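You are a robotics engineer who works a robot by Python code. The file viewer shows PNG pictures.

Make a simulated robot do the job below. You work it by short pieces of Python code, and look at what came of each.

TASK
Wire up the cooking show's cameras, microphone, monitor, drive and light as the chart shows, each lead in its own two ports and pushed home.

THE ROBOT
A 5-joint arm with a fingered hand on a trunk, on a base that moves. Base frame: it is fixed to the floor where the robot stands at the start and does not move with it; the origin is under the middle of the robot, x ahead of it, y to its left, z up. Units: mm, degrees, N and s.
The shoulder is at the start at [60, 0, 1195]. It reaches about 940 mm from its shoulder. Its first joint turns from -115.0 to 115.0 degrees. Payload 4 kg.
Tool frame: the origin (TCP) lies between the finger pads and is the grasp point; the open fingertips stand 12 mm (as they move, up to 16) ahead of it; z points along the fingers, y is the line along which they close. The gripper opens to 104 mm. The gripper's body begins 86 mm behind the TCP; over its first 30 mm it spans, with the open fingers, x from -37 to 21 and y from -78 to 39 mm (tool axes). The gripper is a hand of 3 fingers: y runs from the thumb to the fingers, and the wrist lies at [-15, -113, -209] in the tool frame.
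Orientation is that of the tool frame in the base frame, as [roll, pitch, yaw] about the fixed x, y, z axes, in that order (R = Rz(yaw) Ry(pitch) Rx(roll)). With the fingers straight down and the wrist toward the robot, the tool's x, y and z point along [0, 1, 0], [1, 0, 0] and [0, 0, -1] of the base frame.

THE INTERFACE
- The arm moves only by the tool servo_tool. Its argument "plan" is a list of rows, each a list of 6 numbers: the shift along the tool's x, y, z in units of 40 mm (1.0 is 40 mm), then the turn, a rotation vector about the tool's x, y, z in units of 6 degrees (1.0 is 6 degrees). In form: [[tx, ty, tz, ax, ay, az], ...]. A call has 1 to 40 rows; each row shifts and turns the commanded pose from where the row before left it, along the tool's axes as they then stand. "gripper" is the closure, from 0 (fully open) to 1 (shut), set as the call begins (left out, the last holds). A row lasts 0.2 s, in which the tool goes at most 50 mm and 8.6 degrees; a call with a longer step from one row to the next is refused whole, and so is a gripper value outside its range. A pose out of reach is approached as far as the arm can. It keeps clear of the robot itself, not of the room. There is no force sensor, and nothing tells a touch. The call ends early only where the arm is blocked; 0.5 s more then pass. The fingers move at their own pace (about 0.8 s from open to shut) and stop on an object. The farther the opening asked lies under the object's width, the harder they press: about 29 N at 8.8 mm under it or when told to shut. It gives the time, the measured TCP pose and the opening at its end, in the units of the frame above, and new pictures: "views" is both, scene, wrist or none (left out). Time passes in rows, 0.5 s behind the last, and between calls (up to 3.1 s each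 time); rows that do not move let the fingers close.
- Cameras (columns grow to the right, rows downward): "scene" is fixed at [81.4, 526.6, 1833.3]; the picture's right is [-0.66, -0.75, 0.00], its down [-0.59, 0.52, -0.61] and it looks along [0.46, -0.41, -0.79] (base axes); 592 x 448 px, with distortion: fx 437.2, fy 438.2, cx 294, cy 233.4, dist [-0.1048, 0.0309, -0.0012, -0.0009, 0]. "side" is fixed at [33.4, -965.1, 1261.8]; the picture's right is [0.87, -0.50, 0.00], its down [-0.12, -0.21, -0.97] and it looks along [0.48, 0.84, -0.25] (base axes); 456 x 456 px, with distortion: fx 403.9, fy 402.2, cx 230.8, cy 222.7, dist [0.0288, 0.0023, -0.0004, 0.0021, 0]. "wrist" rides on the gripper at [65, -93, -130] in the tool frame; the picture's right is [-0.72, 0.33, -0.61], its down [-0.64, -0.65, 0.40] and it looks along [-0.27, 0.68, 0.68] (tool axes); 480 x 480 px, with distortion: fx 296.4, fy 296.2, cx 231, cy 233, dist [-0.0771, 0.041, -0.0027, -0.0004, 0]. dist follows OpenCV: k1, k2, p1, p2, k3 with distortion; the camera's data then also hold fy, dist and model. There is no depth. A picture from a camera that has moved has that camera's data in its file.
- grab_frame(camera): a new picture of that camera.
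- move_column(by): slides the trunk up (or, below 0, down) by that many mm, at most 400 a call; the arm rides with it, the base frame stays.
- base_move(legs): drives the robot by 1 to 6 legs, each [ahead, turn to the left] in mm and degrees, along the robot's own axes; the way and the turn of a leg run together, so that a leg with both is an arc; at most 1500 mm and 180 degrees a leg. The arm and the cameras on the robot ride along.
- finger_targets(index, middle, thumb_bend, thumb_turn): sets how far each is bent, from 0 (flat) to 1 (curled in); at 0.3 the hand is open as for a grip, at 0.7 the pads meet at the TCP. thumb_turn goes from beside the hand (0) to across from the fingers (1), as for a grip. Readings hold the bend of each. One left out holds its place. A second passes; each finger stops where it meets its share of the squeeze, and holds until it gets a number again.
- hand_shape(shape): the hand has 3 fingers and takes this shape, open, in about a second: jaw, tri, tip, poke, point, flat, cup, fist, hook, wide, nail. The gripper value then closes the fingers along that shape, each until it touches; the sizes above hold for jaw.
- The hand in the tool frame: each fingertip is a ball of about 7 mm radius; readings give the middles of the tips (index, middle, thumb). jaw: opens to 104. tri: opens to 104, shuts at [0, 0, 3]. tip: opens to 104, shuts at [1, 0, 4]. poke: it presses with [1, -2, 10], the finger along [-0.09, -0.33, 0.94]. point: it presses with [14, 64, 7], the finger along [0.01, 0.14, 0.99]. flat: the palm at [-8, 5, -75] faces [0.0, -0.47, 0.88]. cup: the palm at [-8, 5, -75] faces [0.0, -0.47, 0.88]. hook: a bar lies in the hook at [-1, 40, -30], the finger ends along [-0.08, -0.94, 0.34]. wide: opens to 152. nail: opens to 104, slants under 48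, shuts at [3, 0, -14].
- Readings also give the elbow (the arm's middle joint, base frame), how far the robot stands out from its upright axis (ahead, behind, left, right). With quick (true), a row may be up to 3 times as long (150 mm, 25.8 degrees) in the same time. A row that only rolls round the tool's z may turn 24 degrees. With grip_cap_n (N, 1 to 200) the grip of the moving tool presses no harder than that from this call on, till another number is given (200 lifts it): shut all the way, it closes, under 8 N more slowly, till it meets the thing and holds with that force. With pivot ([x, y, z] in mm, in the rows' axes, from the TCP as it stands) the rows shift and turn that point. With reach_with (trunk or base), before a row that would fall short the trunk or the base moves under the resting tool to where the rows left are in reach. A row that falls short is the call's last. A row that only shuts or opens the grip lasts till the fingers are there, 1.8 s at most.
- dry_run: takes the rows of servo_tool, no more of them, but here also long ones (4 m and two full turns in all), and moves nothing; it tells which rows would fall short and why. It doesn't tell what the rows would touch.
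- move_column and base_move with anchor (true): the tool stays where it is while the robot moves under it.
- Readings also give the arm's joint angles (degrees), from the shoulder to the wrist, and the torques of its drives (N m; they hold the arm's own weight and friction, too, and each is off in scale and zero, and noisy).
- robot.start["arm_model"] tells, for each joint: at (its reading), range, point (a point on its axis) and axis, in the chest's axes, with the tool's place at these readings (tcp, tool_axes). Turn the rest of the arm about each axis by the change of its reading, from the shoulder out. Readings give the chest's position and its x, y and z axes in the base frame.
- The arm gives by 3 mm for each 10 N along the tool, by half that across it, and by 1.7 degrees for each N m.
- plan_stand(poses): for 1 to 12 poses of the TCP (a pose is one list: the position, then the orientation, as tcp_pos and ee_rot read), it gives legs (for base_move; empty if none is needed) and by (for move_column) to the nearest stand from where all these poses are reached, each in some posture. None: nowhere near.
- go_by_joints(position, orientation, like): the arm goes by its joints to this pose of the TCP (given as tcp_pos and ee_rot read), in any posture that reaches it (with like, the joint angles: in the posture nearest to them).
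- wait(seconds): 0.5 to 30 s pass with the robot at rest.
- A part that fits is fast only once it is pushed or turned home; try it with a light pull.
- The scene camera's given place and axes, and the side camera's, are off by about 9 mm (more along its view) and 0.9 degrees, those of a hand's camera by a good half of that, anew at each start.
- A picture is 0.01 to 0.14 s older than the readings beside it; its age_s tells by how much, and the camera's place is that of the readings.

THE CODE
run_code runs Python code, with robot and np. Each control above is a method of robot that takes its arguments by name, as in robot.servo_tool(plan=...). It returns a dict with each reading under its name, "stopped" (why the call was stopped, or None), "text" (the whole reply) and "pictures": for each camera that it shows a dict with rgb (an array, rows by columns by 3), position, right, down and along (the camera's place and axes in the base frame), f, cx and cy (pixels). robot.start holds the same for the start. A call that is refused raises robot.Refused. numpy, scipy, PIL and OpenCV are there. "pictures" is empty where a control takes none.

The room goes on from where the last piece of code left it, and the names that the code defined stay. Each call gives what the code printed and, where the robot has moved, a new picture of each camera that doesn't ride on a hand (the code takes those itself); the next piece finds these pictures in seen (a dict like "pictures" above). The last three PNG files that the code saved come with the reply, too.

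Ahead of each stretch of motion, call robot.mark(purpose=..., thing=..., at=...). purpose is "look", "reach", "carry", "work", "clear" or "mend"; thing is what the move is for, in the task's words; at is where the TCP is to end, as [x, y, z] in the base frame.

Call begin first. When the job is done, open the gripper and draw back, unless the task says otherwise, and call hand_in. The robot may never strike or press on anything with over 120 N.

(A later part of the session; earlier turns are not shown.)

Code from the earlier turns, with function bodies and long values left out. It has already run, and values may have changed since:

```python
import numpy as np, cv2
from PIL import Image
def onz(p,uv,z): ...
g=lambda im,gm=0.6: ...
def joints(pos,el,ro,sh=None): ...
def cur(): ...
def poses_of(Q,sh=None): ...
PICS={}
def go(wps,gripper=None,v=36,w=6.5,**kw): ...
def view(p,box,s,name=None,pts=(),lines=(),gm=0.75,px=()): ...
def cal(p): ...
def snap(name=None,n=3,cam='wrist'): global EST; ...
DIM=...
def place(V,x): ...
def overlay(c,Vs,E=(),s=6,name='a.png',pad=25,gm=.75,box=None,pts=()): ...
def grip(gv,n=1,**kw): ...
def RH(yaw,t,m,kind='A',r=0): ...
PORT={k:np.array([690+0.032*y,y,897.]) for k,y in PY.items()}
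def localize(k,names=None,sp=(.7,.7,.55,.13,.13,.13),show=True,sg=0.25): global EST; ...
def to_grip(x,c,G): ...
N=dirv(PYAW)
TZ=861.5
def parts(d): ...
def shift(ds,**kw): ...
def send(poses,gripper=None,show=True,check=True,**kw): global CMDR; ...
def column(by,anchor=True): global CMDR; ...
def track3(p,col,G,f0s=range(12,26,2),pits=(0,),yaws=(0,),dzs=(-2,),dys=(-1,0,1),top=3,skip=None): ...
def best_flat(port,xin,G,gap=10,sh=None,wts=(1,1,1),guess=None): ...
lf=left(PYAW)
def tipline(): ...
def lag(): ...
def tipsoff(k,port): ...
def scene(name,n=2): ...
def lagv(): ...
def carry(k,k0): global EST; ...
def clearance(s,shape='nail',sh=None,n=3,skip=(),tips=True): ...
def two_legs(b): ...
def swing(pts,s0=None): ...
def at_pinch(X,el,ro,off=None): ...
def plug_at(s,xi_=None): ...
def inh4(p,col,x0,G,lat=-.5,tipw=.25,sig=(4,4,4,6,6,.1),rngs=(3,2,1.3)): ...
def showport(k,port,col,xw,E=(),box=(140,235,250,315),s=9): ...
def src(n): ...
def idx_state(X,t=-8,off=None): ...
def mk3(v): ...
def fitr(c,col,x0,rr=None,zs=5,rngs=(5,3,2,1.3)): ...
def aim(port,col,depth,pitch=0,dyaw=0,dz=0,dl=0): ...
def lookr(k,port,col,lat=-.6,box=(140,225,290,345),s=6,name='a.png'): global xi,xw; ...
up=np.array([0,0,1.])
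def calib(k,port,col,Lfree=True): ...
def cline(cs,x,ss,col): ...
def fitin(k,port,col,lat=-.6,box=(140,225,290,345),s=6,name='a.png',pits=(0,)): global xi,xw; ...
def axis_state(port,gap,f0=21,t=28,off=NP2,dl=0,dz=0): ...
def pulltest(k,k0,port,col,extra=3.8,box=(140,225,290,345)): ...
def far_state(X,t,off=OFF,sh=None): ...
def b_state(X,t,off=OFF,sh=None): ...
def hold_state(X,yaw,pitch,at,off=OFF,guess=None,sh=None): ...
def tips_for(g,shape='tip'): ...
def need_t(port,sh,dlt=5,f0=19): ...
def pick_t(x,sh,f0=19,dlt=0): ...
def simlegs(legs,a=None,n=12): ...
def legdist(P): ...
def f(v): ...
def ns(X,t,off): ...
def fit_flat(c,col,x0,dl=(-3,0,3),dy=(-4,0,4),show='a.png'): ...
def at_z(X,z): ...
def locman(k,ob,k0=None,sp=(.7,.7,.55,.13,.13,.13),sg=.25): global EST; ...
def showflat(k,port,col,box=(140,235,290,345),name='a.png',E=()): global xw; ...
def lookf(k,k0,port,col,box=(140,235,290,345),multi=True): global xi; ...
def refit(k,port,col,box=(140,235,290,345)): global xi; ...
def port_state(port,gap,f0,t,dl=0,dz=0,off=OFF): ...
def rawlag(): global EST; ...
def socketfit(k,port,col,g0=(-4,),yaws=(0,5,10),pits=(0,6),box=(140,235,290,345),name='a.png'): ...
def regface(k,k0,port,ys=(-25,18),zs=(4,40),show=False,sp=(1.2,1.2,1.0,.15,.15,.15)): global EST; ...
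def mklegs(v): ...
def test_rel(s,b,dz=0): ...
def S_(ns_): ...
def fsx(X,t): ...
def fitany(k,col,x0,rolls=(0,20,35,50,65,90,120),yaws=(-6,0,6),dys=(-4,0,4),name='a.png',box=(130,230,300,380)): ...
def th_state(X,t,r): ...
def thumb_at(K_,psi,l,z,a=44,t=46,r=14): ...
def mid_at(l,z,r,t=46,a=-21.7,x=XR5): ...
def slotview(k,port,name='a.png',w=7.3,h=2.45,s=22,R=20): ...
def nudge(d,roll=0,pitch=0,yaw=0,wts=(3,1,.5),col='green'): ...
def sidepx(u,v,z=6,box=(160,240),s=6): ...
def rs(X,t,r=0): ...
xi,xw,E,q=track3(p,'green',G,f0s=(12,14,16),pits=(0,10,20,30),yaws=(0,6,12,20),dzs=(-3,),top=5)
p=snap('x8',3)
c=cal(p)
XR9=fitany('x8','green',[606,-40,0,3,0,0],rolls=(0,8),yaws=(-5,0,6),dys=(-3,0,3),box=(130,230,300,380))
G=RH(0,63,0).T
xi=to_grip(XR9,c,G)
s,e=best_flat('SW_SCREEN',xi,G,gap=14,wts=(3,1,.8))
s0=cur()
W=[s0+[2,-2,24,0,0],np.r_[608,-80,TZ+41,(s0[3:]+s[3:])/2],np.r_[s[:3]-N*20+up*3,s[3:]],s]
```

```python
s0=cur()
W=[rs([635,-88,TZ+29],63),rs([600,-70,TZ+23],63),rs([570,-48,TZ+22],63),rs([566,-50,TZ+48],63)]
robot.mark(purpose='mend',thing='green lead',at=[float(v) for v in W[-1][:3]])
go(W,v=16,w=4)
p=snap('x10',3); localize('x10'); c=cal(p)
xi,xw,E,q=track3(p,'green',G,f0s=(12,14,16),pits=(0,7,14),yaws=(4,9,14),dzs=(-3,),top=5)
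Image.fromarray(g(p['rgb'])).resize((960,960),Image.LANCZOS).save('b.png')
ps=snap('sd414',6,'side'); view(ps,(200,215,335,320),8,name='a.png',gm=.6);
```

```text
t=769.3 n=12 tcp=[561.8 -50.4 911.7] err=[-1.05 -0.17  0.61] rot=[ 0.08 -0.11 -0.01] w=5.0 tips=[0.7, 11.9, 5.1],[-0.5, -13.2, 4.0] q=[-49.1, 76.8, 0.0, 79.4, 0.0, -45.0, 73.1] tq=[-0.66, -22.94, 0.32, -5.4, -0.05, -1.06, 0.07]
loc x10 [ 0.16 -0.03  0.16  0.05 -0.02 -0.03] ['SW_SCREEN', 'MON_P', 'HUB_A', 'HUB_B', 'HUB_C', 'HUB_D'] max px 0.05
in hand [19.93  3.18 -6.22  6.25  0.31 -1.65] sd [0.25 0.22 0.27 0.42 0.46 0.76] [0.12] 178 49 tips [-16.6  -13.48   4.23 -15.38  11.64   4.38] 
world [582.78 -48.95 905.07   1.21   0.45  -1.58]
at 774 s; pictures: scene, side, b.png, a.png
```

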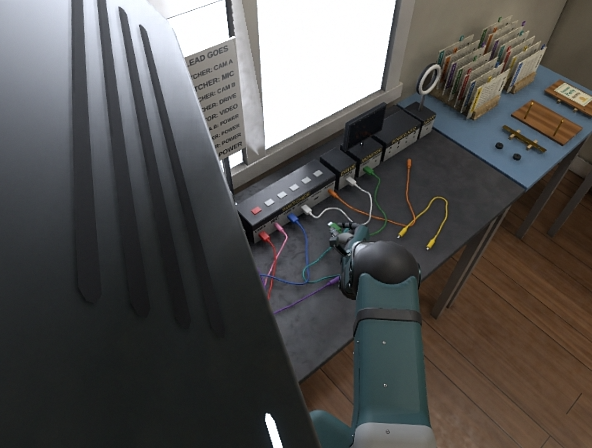

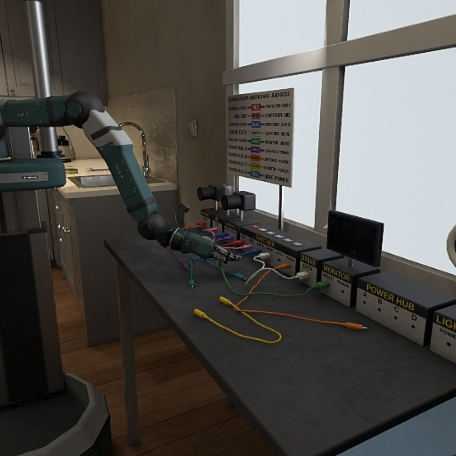

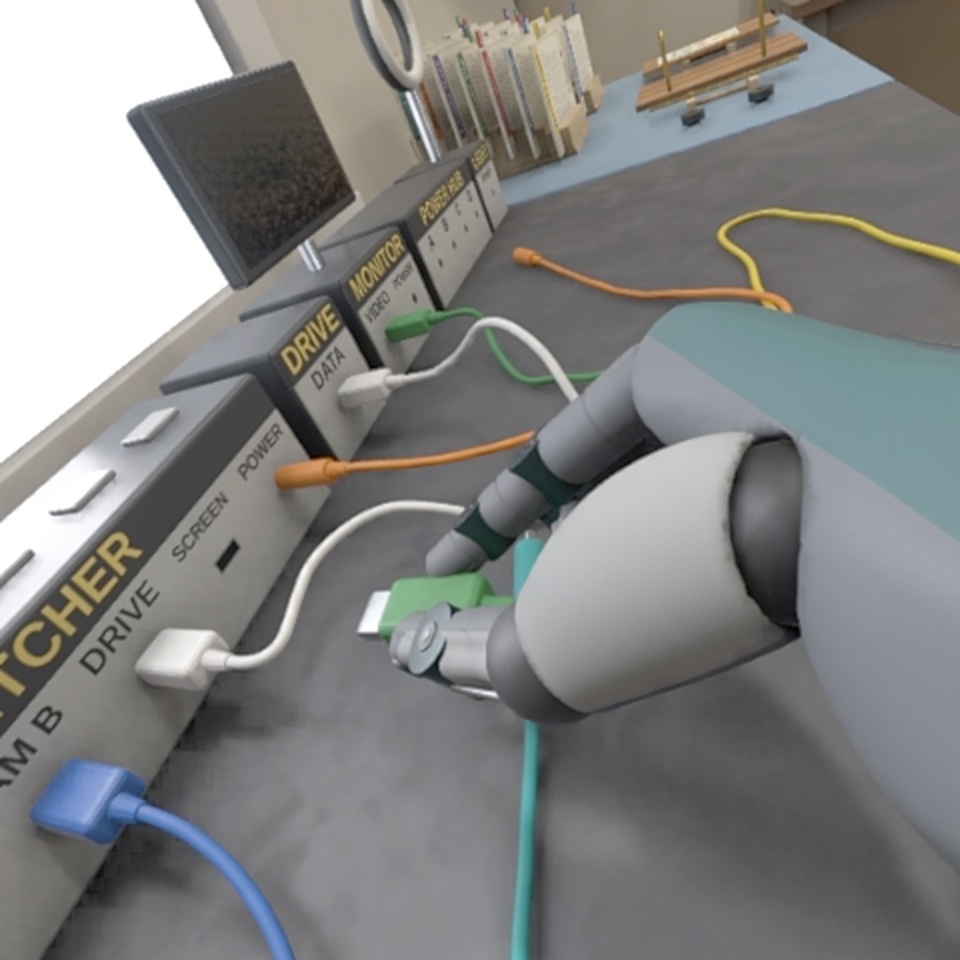

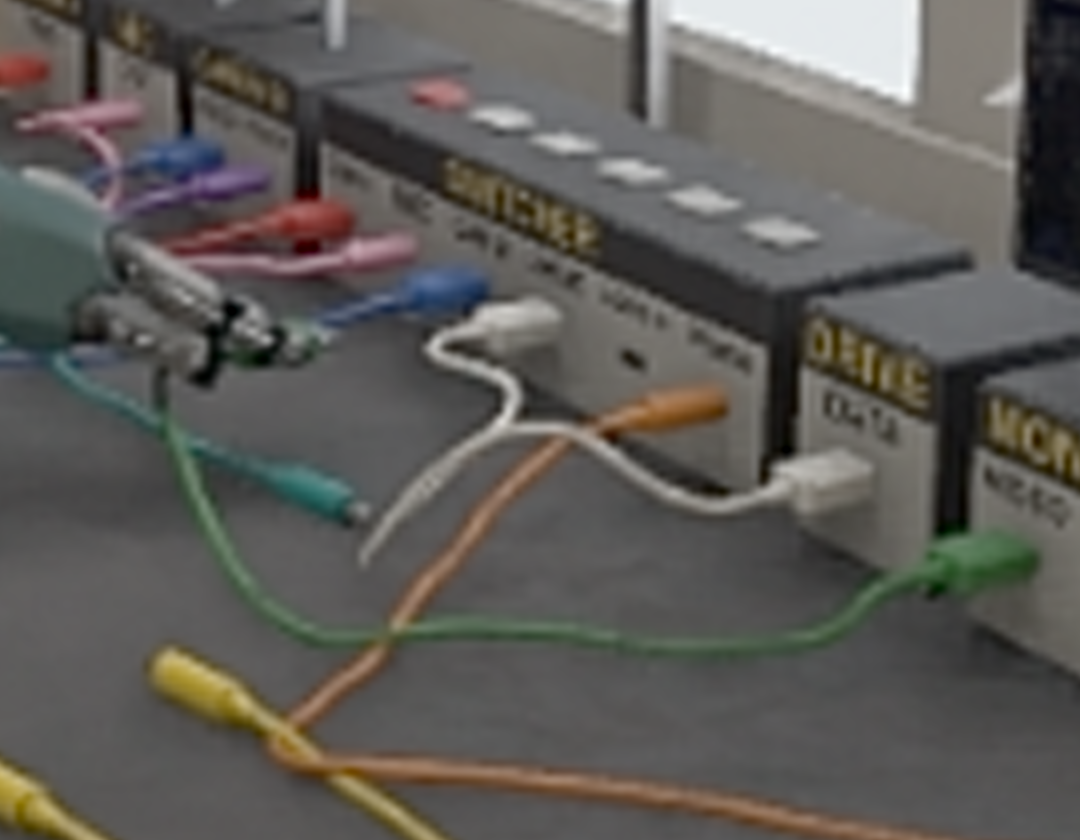

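```python
cs=scene('s414',6)
pts=[(240,662),(280,635),(298,590),(315,555),(345,527),(400,507),(460,511)]
Ls=[]; dots=[]
for uv in pts:
    u=(np.array(uv)+.5)/2-.5
    L=[onz(c,u,TZ+z) for z in (0,10,20,30,40,50)]; Ls.append(L); dots+= [L[0],L[3]]
    print(uv,[x[:2].round(0).tolist() for x in L])
view(cs,(290,170,390,250),11,name='a.png',lines=Ls,pts=dots+[PORT['SW_SCREEN'],PORT['SW_DRIVE']-N*40],gm=.7);
```

```text
(240, 662) [[684.0, -60.0], [672.0, -54.0], [660.0, -47.0], [648.0, -41.0], [635.0, -35.0], [623.0, -28.0]]
(280, 635) [[670.0, -74.0], [659.0, -66.0], [648.0, -59.0], [636.0, -52.0], [625.0, -45.0], [613.0, -38.0]]
(298, 590) [[674.0, -98.0], [663.0, -89.0], [651.0, -81.0], [639.0, -72.0], [628.0, -63.0], [616.0, -54.0]]
(315, 555) [[676.0, -120.0], [664.0, -109.0], [652.0, -99.0], [641.0, -89.0], [629.0, -79.0], [617.0, -69.0]]
(345, 527) [[666.0, -137.0], [655.0, -126.0], [644.0, -115.0], [633.0, -104.0], [622.0, -93.0], [611.0, -81.0]]
(400, 507) [[638.0, -147.0], [629.0, -136.0], [619.0, -124.0], [610.0, -112.0], [601.0, -100.0], [591.0, -88.0]]
(460, 511) [[604.0, -139.0], [596.0, -128.0], [589.0, -117.0], [582.0, -106.0], [575.0, -94.0], [568.0, -83.0]]
at 777 s; pictures: a.png
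```

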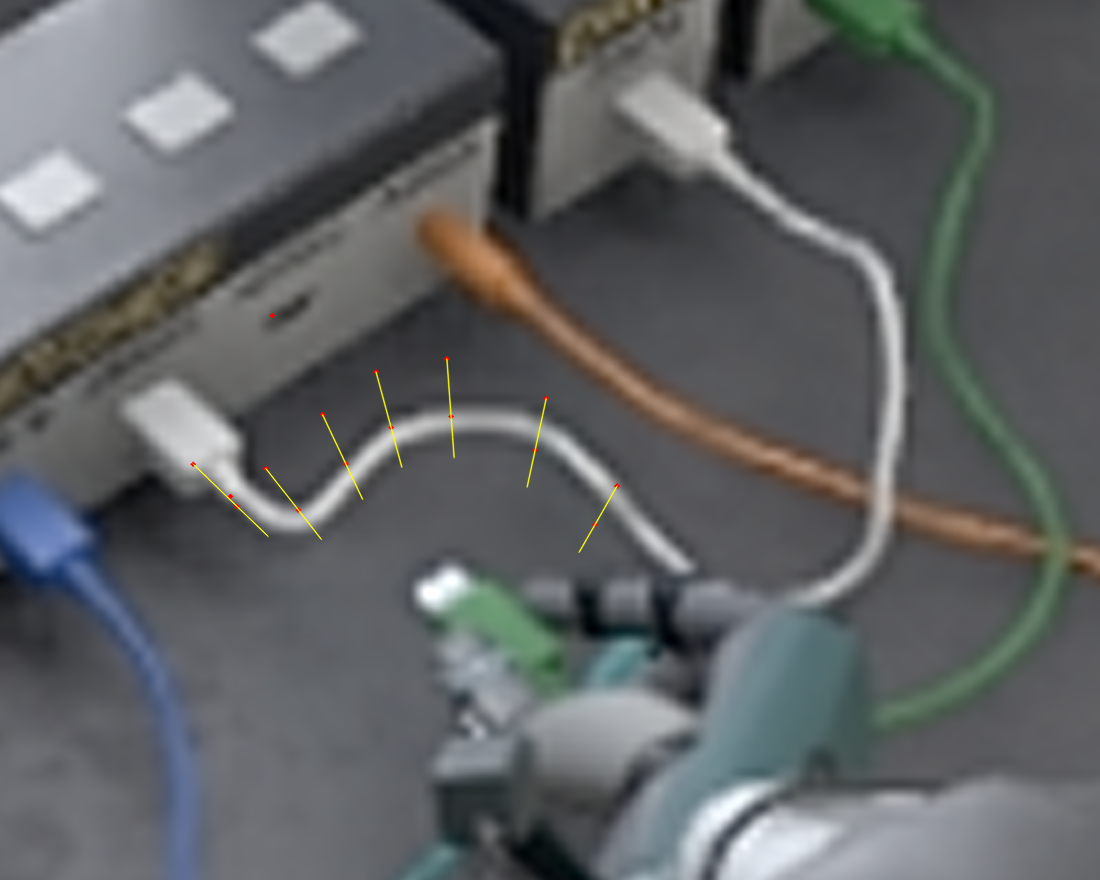

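```python
s,e=best_flat('SW_SCREEN',xi,G,gap=13.5,wts=(3,1,.8)); print(e,s)
s0=cur(); W=[np.r_[600,-72,TZ+60,(s0[3:]+s[3:])/2],np.r_[s[:3]-N*8+up*23,s[3:]],np.r_[s[:3]-N*1+up*11,s[3:]],s]
robot.mark(purpose='carry',thing='green lead',at=[float(v) for v in s[:3]])
go(W,v=15,w=4)
im=lookf('x11','x10','SW_SCREEN','green',box=(130,235,290,355))
Image.fromarray(g(PICS['x11']['rgb'])).resize((960,960),Image.LANCZOS).save('b.png')
```

```text
[ 0.09 -0.78  4.43] [655.58 -94.66 898.88  22.17  74.6 ]
t=780.6 n=12 tcp=[653.8 -93.9 899.7] err=[-1.78  0.76  0.82] rot=[-0.19 -0.05  0.08] w=6.3 tips=[0.7, 11.9, 5.1],[-0.8, -13.6, 3.2] q=[-51.5, 93.1, 0.0, 41.3, 0.0, -22.3, 74.5] tq=[-0.31, -25.38, 0.17, -7.45, -0.02, -1.03, 0.06]
xi [19.45  4.07 -4.38  7.42  6.12  3.04] tips [-16.15 -13.7    5.17 -15.26  11.83   3.24] lag [-0.35 -0.64 -0.24] ['MON_P', 'HUB_A', 'HUB_B']
ypr [5.59 6.63 4.67] front [-14.66   0.85   2.26] tip [-6.76  1.62  3.19]
at 784 s; pictures: scene, side, a.png, b.png
```

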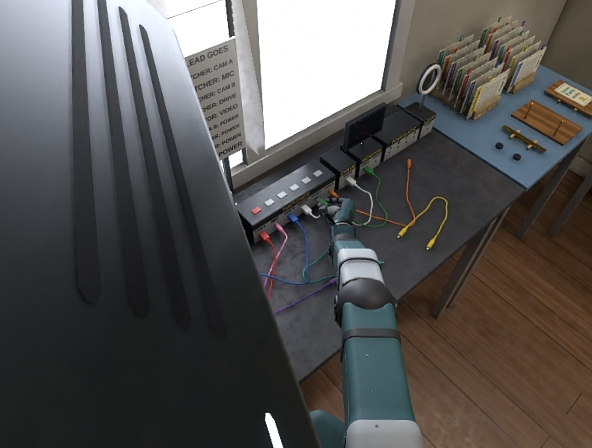

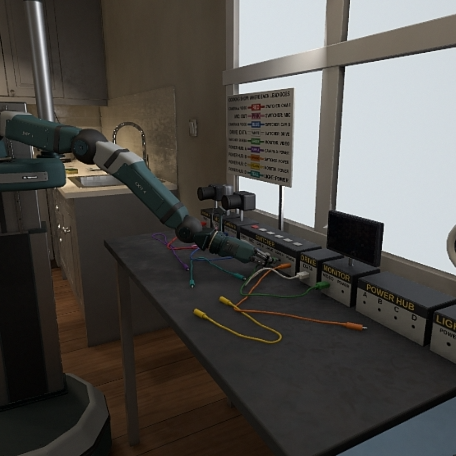

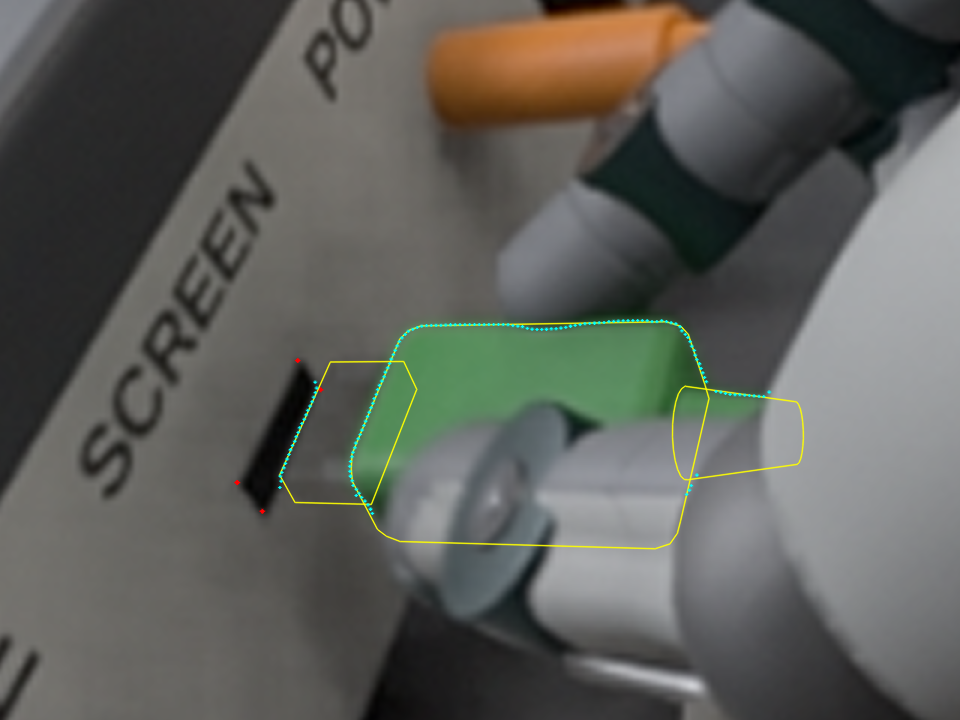

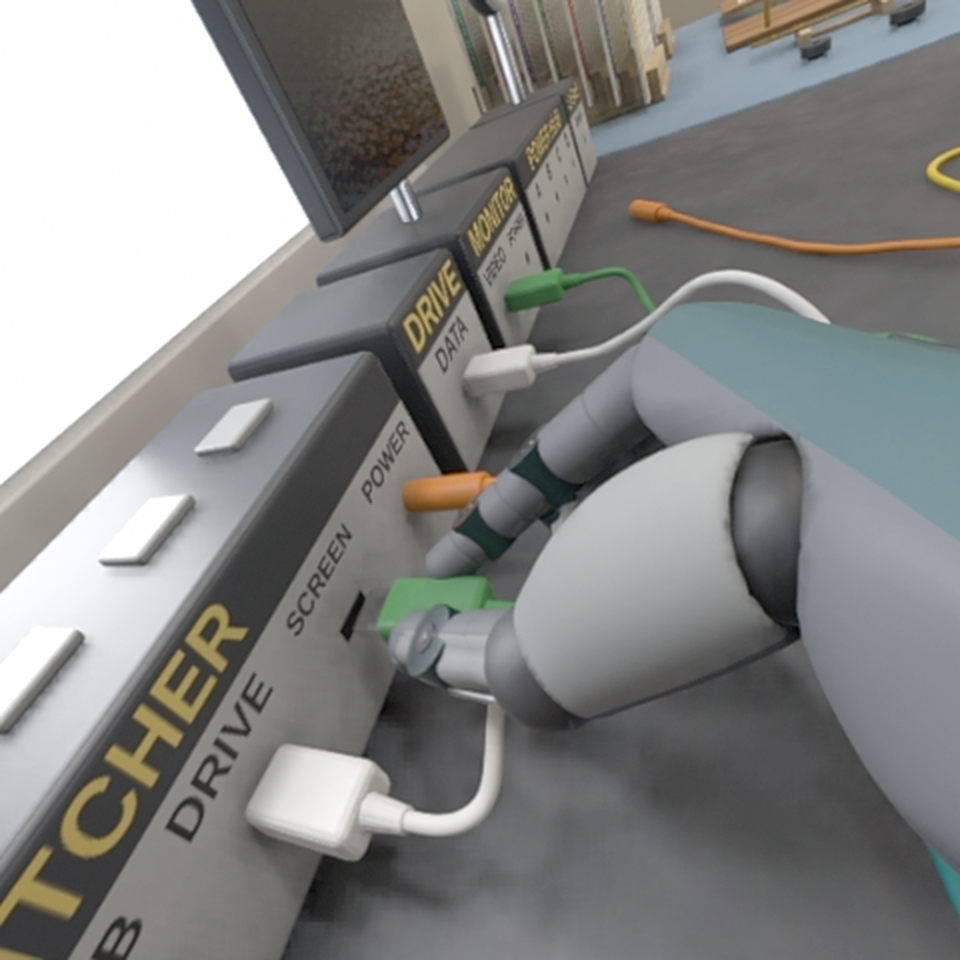

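```python
robot.mark(purpose='work',thing='green lead',at=[float(v) for v in cur()[:3]+N*14])
s0=cur(); s1=nudge(N*4.8-lf*1.3-up*2.9,roll=-4.2,pitch=-1)
send(poses_of([s0+(s1-s0)*a for a in (.35,.75,1)]))
im=lookf('x12','x11','SW_SCREEN','green',box=(130,245,280,345))
slotview('x12','SW_SCREEN','b.png')
```

```text
left over [ 0.01 -0.09  1.55] dtcp [ 4.93 -1.9  -2.16]
t=785.5 n=3 tcp=[660.7 -96.7 896.5] err=[ 0.89 -0.73 -0.72] rot=[-0.   -0.03 -0.01] w=5.4 tips=[0.7, 11.9, 5.1],[-0.1, -14.1, 4.0] q=[-51.6, 96.2, 0.0, 36.4, 0.0, -22.7, 70.6] tq=[-0.37, -25.38, 0.21, -7.55, -0.02, -1.08, 0.04]
xi [19.7   3.86 -3.88  5.7   5.71  1.38] tips [-16.03 -14.11   4.14 -14.81  11.88   3.18] lag [-1.34 -0.32  0.11] ['MON_P', 'HUB_A', 'HUB_B']
ypr [ 5.71  4.97 -1.12] front [-8.91 -1.55 -0.65] tip [-0.98 -0.76  0.04]
at 785 s; pictures: scene, side, a.png, b.png
```

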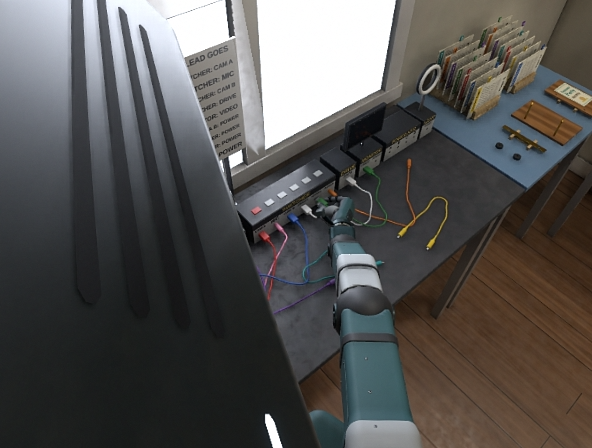

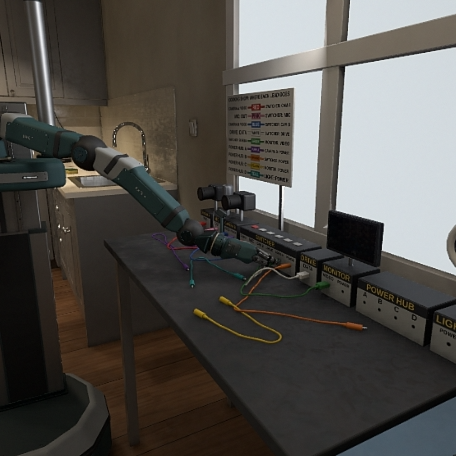

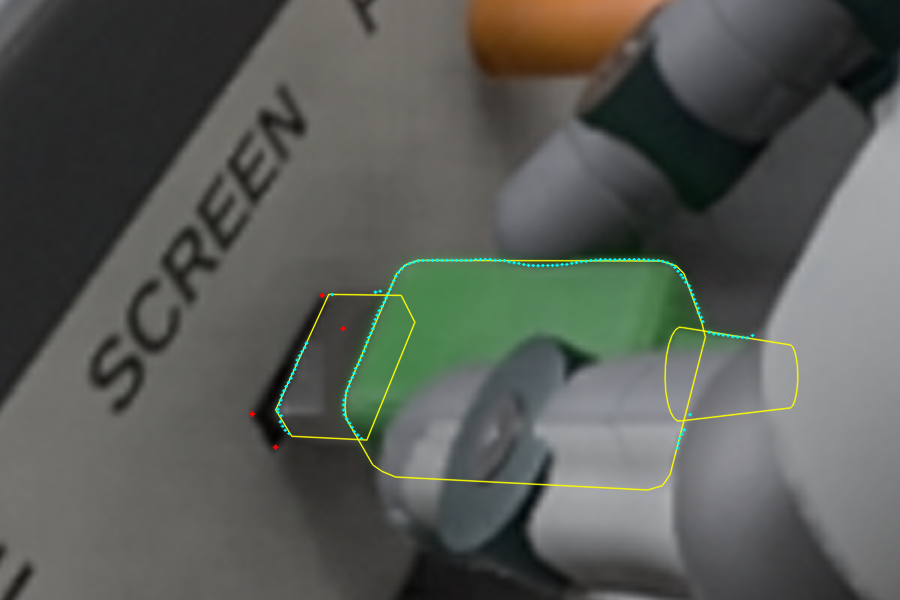

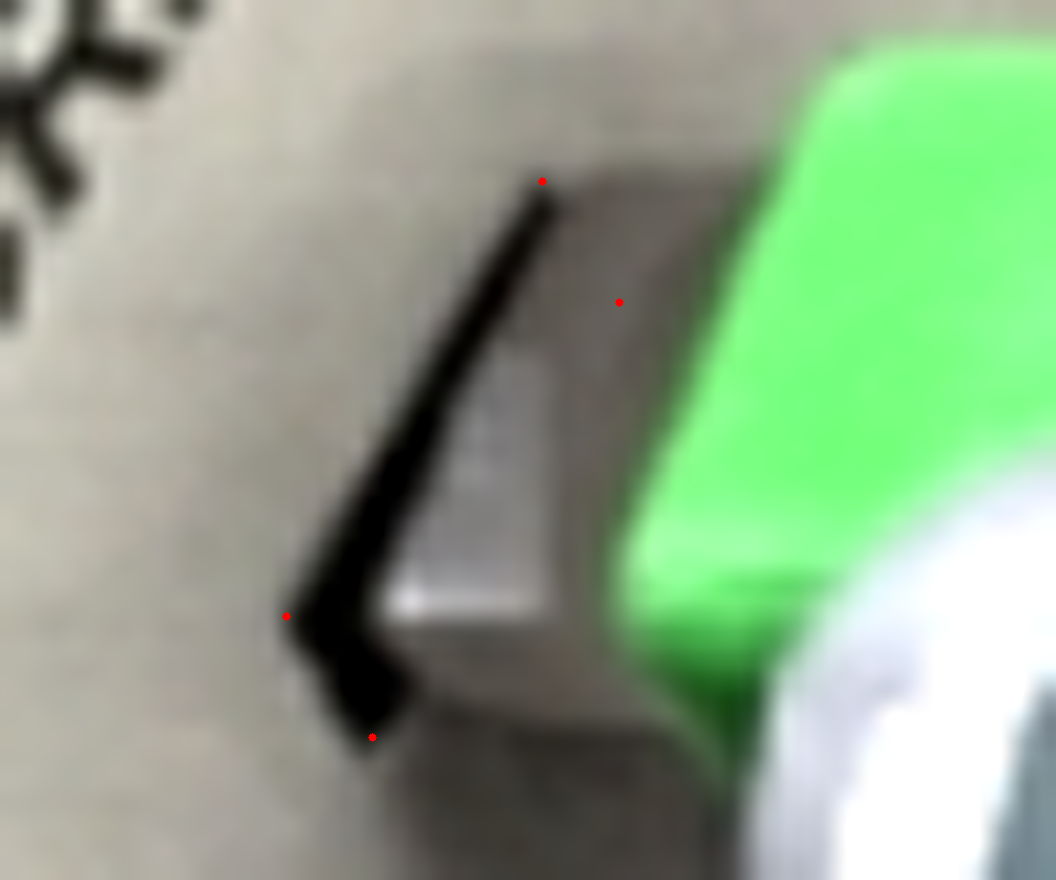

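```python
d=N*5+lf*1.2
shift([lf*.8+N*.5,lf*1+N*2.8,d])
im=lookf('x13','x12','SW_SCREEN','green',box=(130,245,280,345))
slotview('x13','SW_SCREEN','b.png')
```

```text
t=786.4 n=3 tcp=[663.5 -96.5 897.3] err=[-2.01 -1.    0.78] rot=[ 0.01  0.01 -0.19] w=5.4 tips=[0.7, 11.9, 5.1],[-1.2, -14.8, 4.1] q=[-51.9, 96.7, 0.0, 35.3, 0.0, -22.0, 70.7] tq=[-2.36, -26.42, 0.07, -7.97, 0.0, -1.28, 0.08]
xi [19.57  3.21 -4.97  5.42  4.11  1.37] tips [-15.8  -13.54   4.74 -15.11  13.16   2.81] lag [ 0.65 -0.06  0.1 ] ['MON_P', 'HUB_A']
ypr [ 5.46  3.44 -1.02] front [-5.91 -1.51 -1.32] tip [ 2.04 -0.75 -0.84]
at 786 s; pictures: scene, side, a.png, b.png
```

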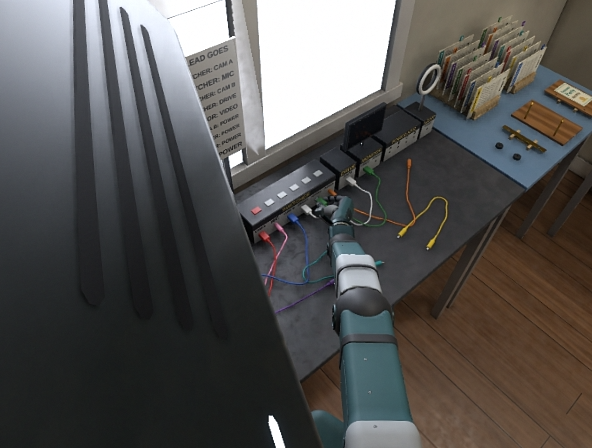

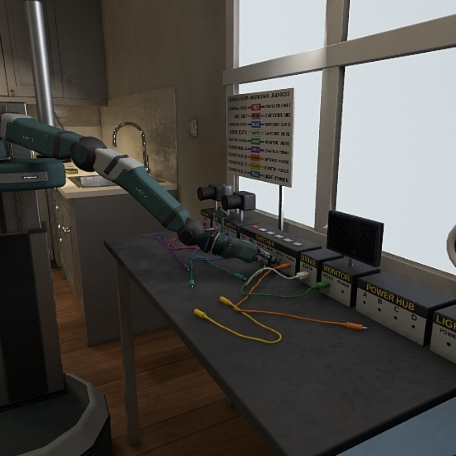

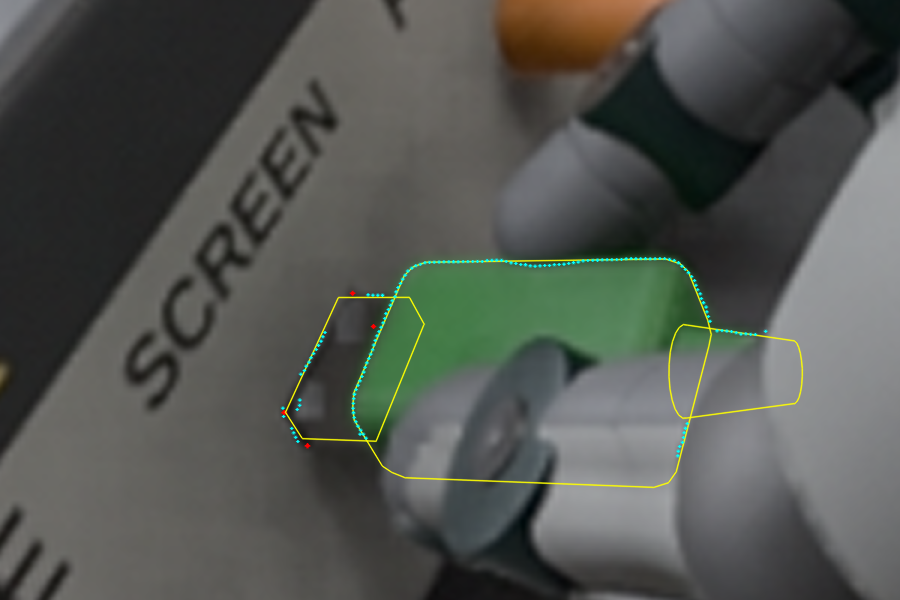

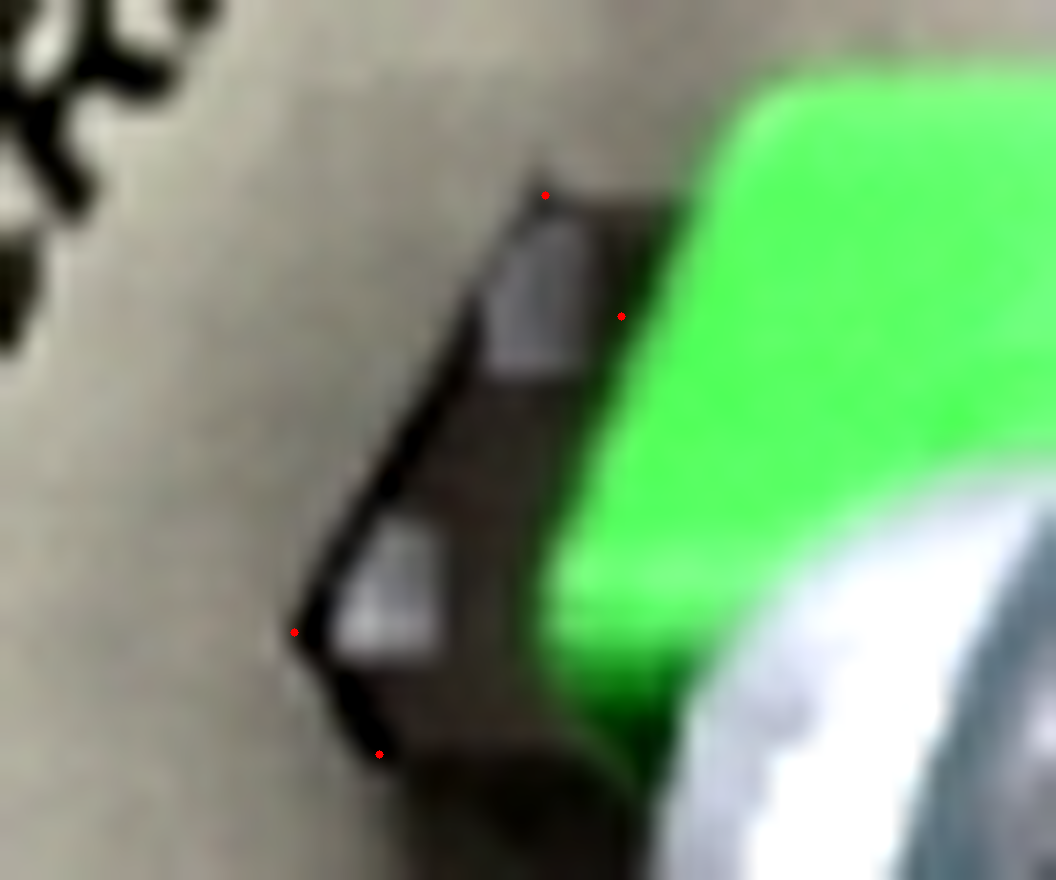

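```python
grip(1.0,1,grip_cap_n=200)
shift([N*1.5+lf*1.5,N*4+lf*2.8,N*7.5+lf*4-up*.2,N*10.5+lf*5-up*.4,N*11.5+lf*5.8-up*.5])
p=snap('x14',3); 
if localize('x14',show=False) is None: carry('x14','x13')
x=socketfit('x14','SW_SCREEN','green',g0=(0,-2,-4),yaws=(0,4,8),pits=(0,),box=(130,245,280,345)); print(tipsoff('x14','SW_SCREEN'),lag())
```

```text
t=787.1 tcp=[664.0, -96.2, 897.4] w=4.7 tips=[[1.4, 10.8, 4.5], [-7.6, -3.3, -58.0], [-0.5, -11.7, 3.6]] bend=[0.66, 1.0, 0.67, 1.0] tq=[-1.8, -25.33, 0.38, -8.27, 0.0, -1.21, 0.08]
t=788.7 n=5 tcp=[666.9 -92.2 898.4] err=[-8.74 -1.51  1.5 ] rot=[ 0.53 -0.04 -0.43] w=4.9 tips=[0.1, 13.4, 5.1],[-2.9, -11.8, 3.7] q=[-52.3, 97.7, 0.0, 32.8, 0.0, -20.1, 70.9] tq=[-13.74, -27.57, 0.31, -10.04, 0.0, -1.55, 0.02]
x14 gap,lat,z,yaw,pitch,roll [-6.47  0.86 -0.11  5.25  2.19 -0.55] [0.14] tips rel plug [[-12.0, -14.0, 4.0], [-12.6, 11.3, 1.4]]
[[-17.3, -14.7, 3.3], [-20.1, 10.4, 0.5]] [ 8.15  3.04 -1.58]
at 789 s; pictures: scene, side, a.png
```

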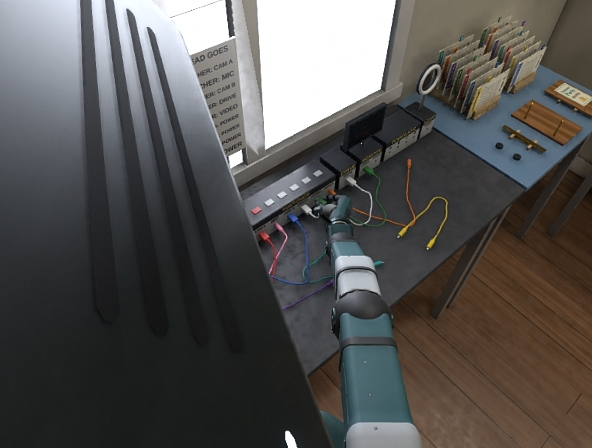

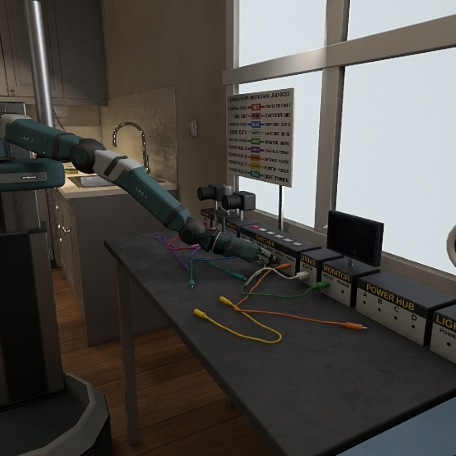

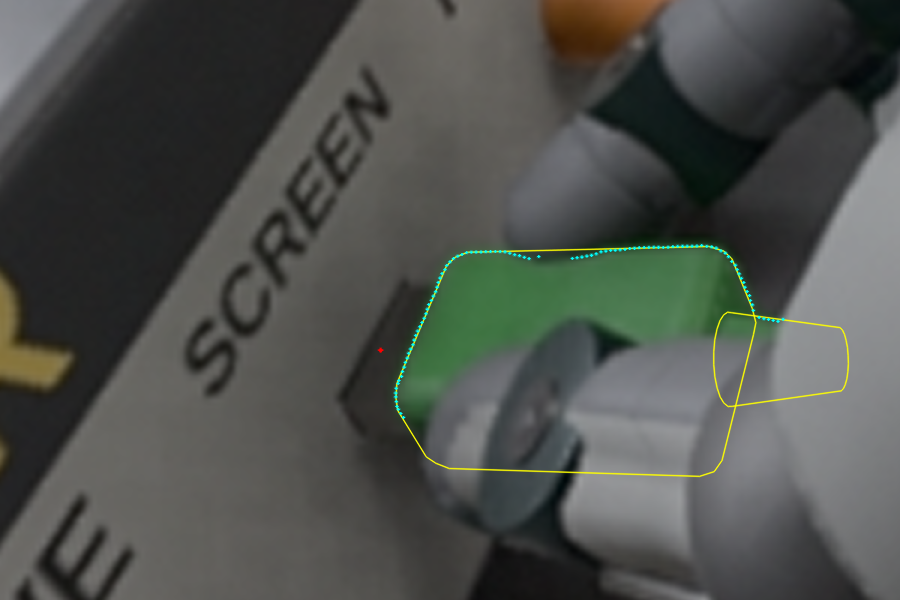

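```python
robot.mark(purpose='mend',thing='green lead',at=[float(v) for v in cur()[:3]-N*2-lf*2])
shift([-N*4-lf*1.5,-N*7.5-lf*3.4+up*.3,-N*8.2-lf*3.8+up*.4])
p=snap('x15',4)
if localize('x15',show=False) is None: carry('x15','x14')
x=socketfit('x15','SW_SCREEN','green',g0=(-5,-7),yaws=(0,4,8),pits=(0,4),box=(130,245,280,345)); print(tipsoff('x15','SW_SCREEN'),lag())
slotview('x15','SW_SCREEN','b.png'); slotview('x14','SW_SCREEN','c.png')
```

```text
t=789.6 n=3 tcp=[665.9 -93.2 895.8] err=[ 6.95  3.25 -2.71] rot=[ 0.02 -0.07  0.28] w=4.8 tips=[0.0, 12.2, 5.3],[-1.9, -11.2, 2.7] q=[-52.0, 96.6, 0.0, 35.1, 0.0, -21.2, 71.1] tq=[-2.31, -24.48, 0.27, -7.87, -0.02, -1.02, -0.02]
x15 gap,lat,z,yaw,pitch,roll [-6.5   0.58 -0.4   5.11  3.53 -0.33] [0.11] tips rel plug [[-12.7, -13.5, 3.2], [-13.9, 10.0, 2.1]]
[[-18.1, -14.6, 1.7], [-21.3, 8.8, 0.4]] [1.57 0.43 0.12]
at 790 s; pictures: scene, side, a.png, b.png, c.png
```

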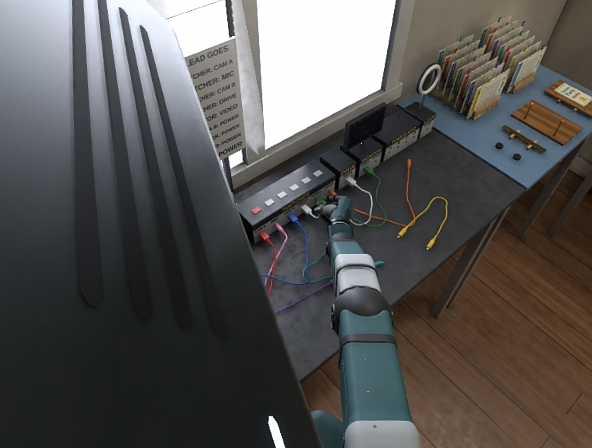

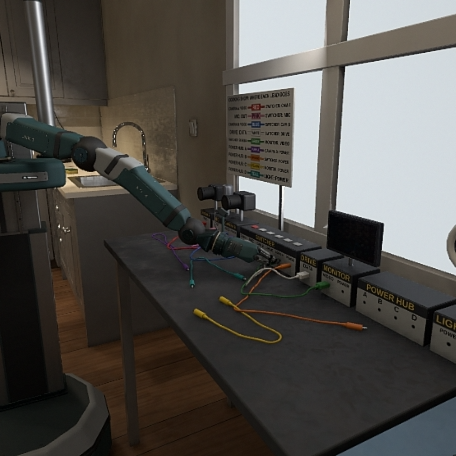

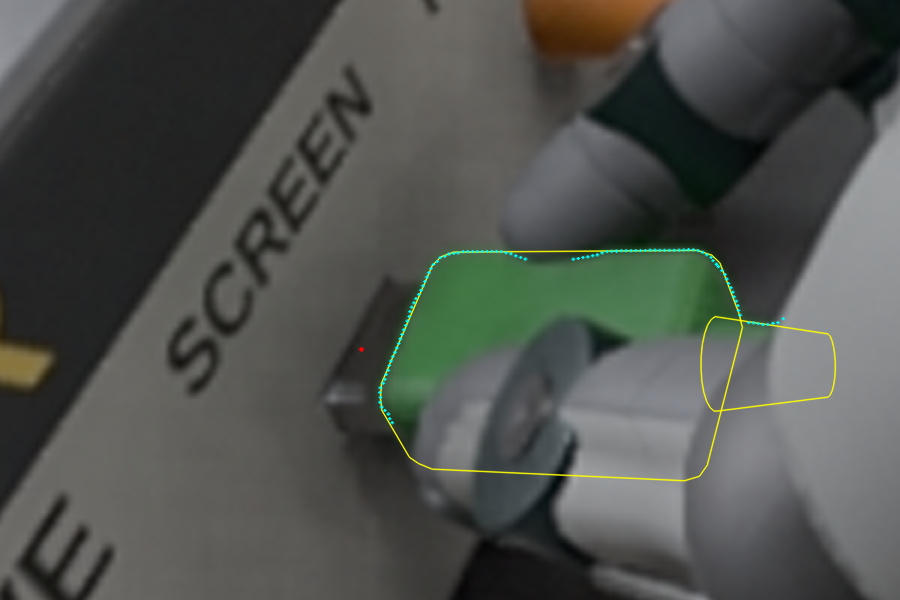

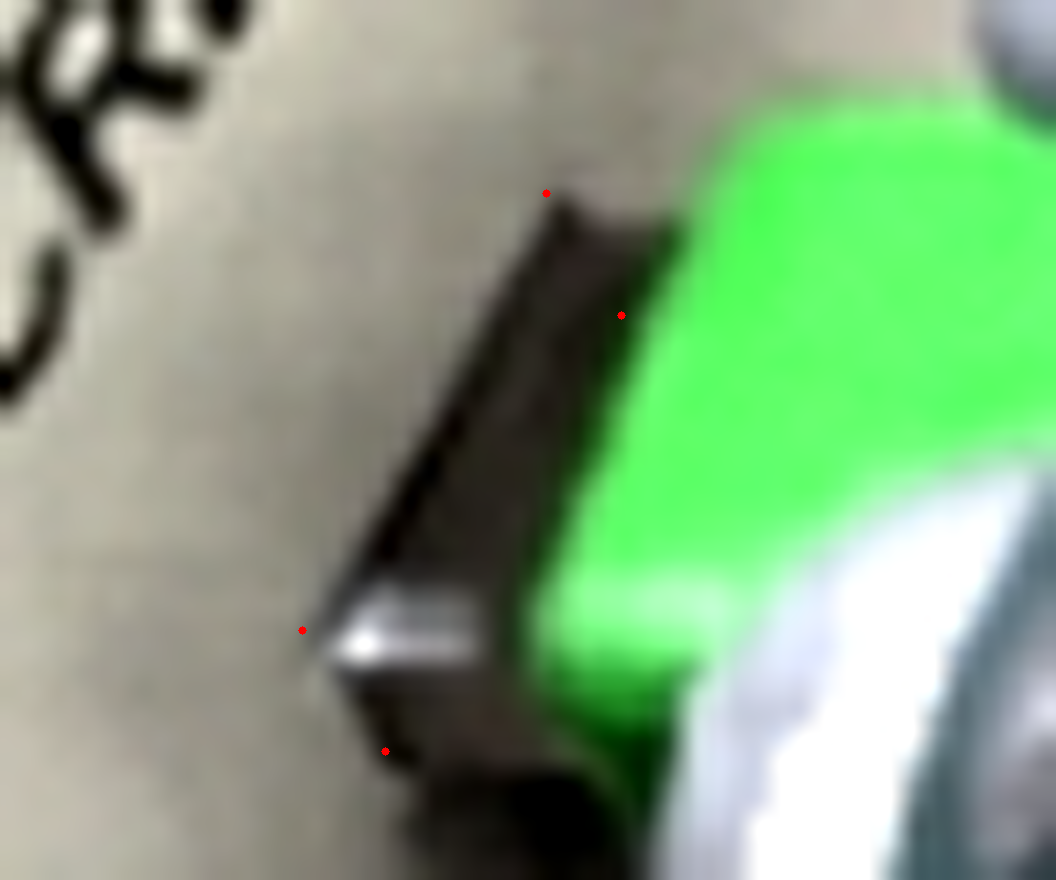

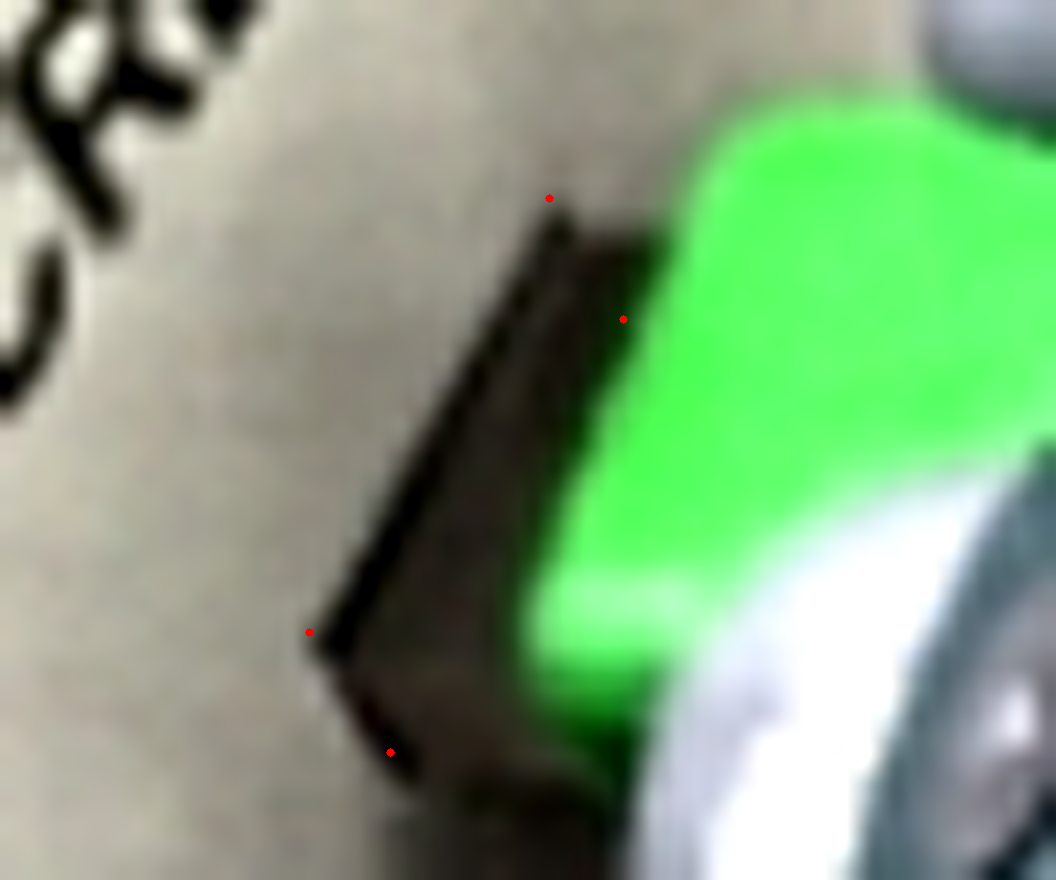

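```python
robot.mark(purpose='work',thing='green lead',at=[float(v) for v in cur()[:3]+N*6])
shift([-N*1.5-lf*1.0+up*.4,-lf*1.3+N*.5+up*.5,N*3.5-lf*1.0+up*.3,N*7-lf*.4,N*8.5])
p=snap('x16',4)
if localize('x16',show=False) is None: carry('x16','x15')
x=socketfit('x16','SW_SCREEN','green',g0=(-2,-4,-6),yaws=(0,4,8),pits=(0,4),box=(130,245,280,345)); print(tipsoff('x16','SW_SCREEN'),lag())
slotview('x16','SW_SCREEN','b.png')
```

```text
t=790.9 n=5 tcp=[669.6 -94.3 898.3] err=[-5.22 -0.17  1.66] rot=[ 0.7   0.11 -0.24] w=4.9 tips=[0.0, 12.2, 5.3],[-3.3, -10.9, 3.2] q=[-52.4, 98.6, 0.0, 30.6, 0.0, -18.2, 71.2] tq=[-10.91, -27.44, 0.23, -10.3, -0.01, -1.65, 0.09]
x16 gap,lat,z,yaw,pitch,roll [-4.93  0.54  0.36  7.52  0.64  0.47] [0.14] tips rel plug [[-11.3, -13.6, 3.4], [-11.8, 9.7, 0.7]]
[[-14.4, -15.1, 3.5], [-17.8, 8.0, 1.0]] [ 5.6   0.97 -1.4 ]
at 791 s; pictures: scene, side, a.png, b.png
```

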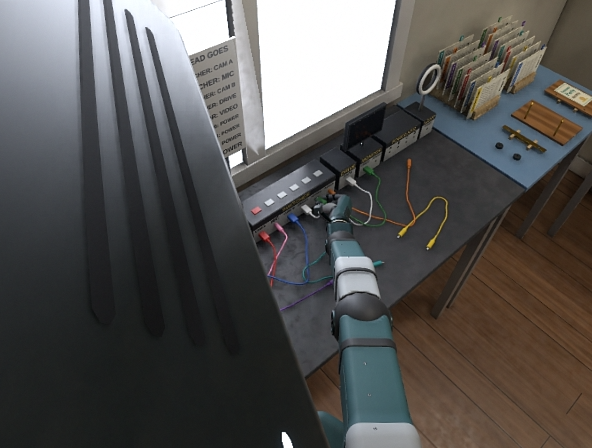

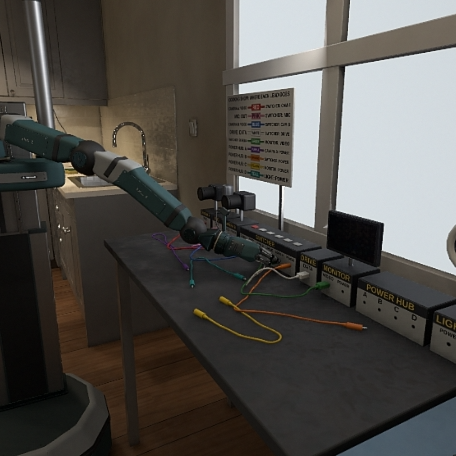

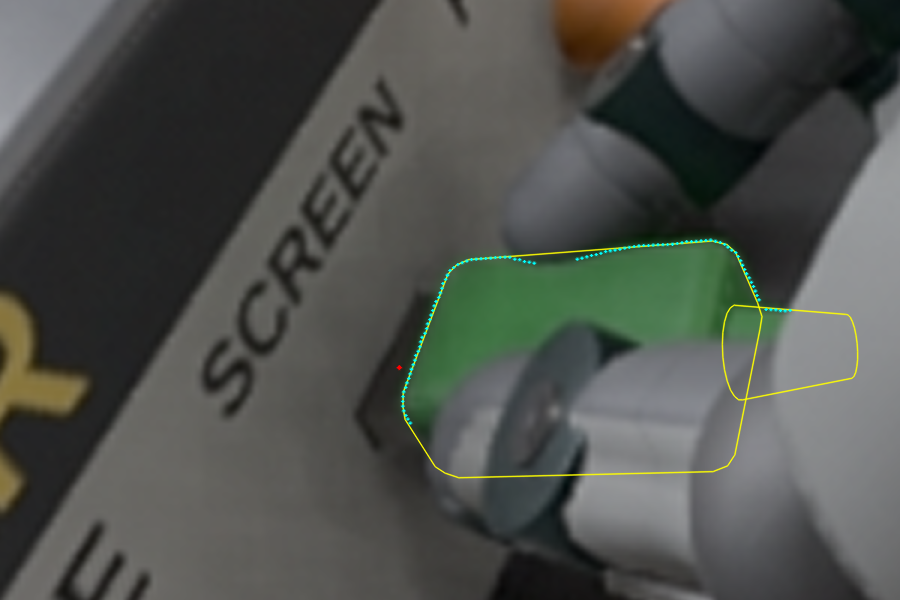

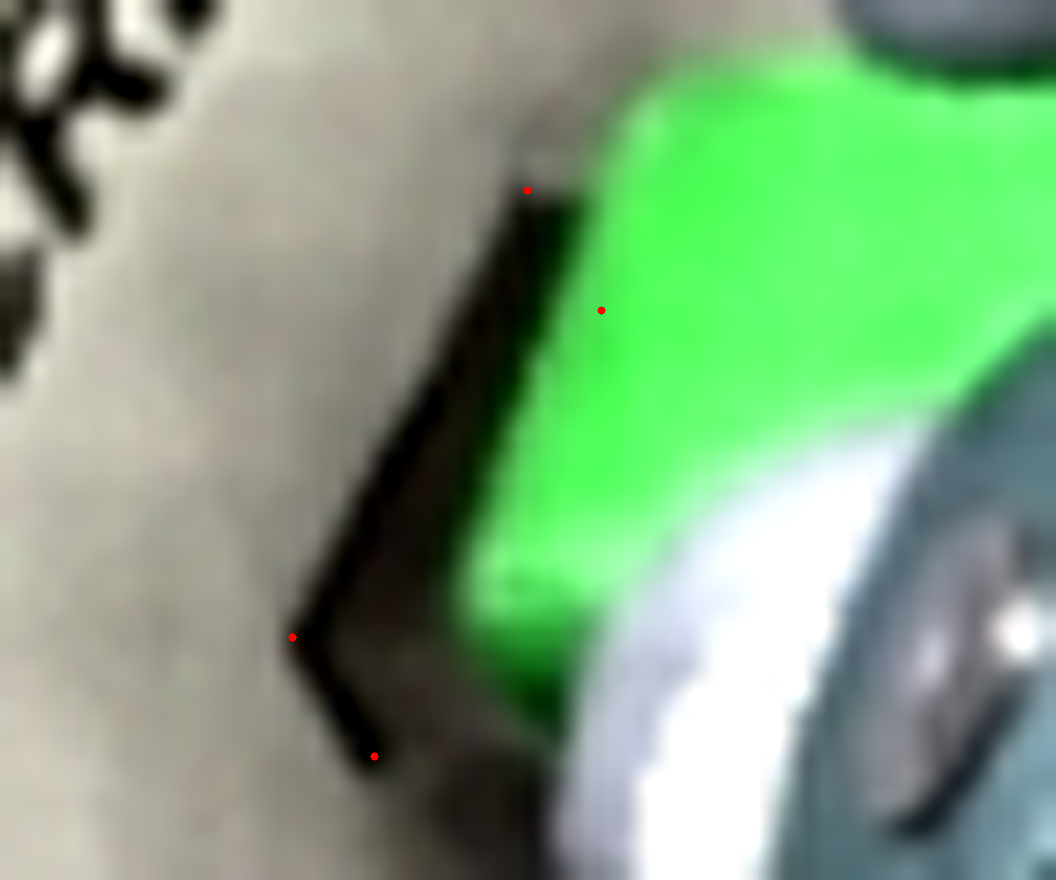

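```python
shift([lf*1.5-N*1.2,lf*3.0-N*.8-up*.3,lf*3.9+N*1.2-up*.3,lf*4.2+N*2.2-up*.3])
p=snap('x17',4)
if localize('x17',show=False) is None: carry('x17','x16')
x=socketfit('x17','SW_SCREEN','green',g0=(0,-2,-4),yaws=(0,4,8),pits=(0,4),box=(130,245,280,345)); print(tipsoff('x17','SW_SCREEN'),lag())
```

```text
t=791.9 n=4 tcp=[670.1 -93.  897.7] err=[-2.22 -2.64 -0.59] rot=[ 0.19 -0.02 -0.27] w=4.8 tips=[-0.5, 13.4, 5.1],[-2.9, -10.2, 2.1] q=[-52.4, 98.2, 0.0, 31.2, 0.0, -18.5, 71.3] tq=[-13.95, -26.82, 0.2, -8.79, -0.03, -1.21, -0.04]
x17 gap,lat,z,yaw,pitch,roll [-4.73  0.78 -0.08  6.92  1.19  0.63] [0.12] tips rel plug [[-11.7, -13.9, 3.2], [-12.8, 9.9, 1.7]]
[[-14.7, -15.1, 2.6], [-18.6, 8.5, 1.3]] [ 8.21  3.83 -1.07]
at 792 s; pictures: scene, side, a.png
```

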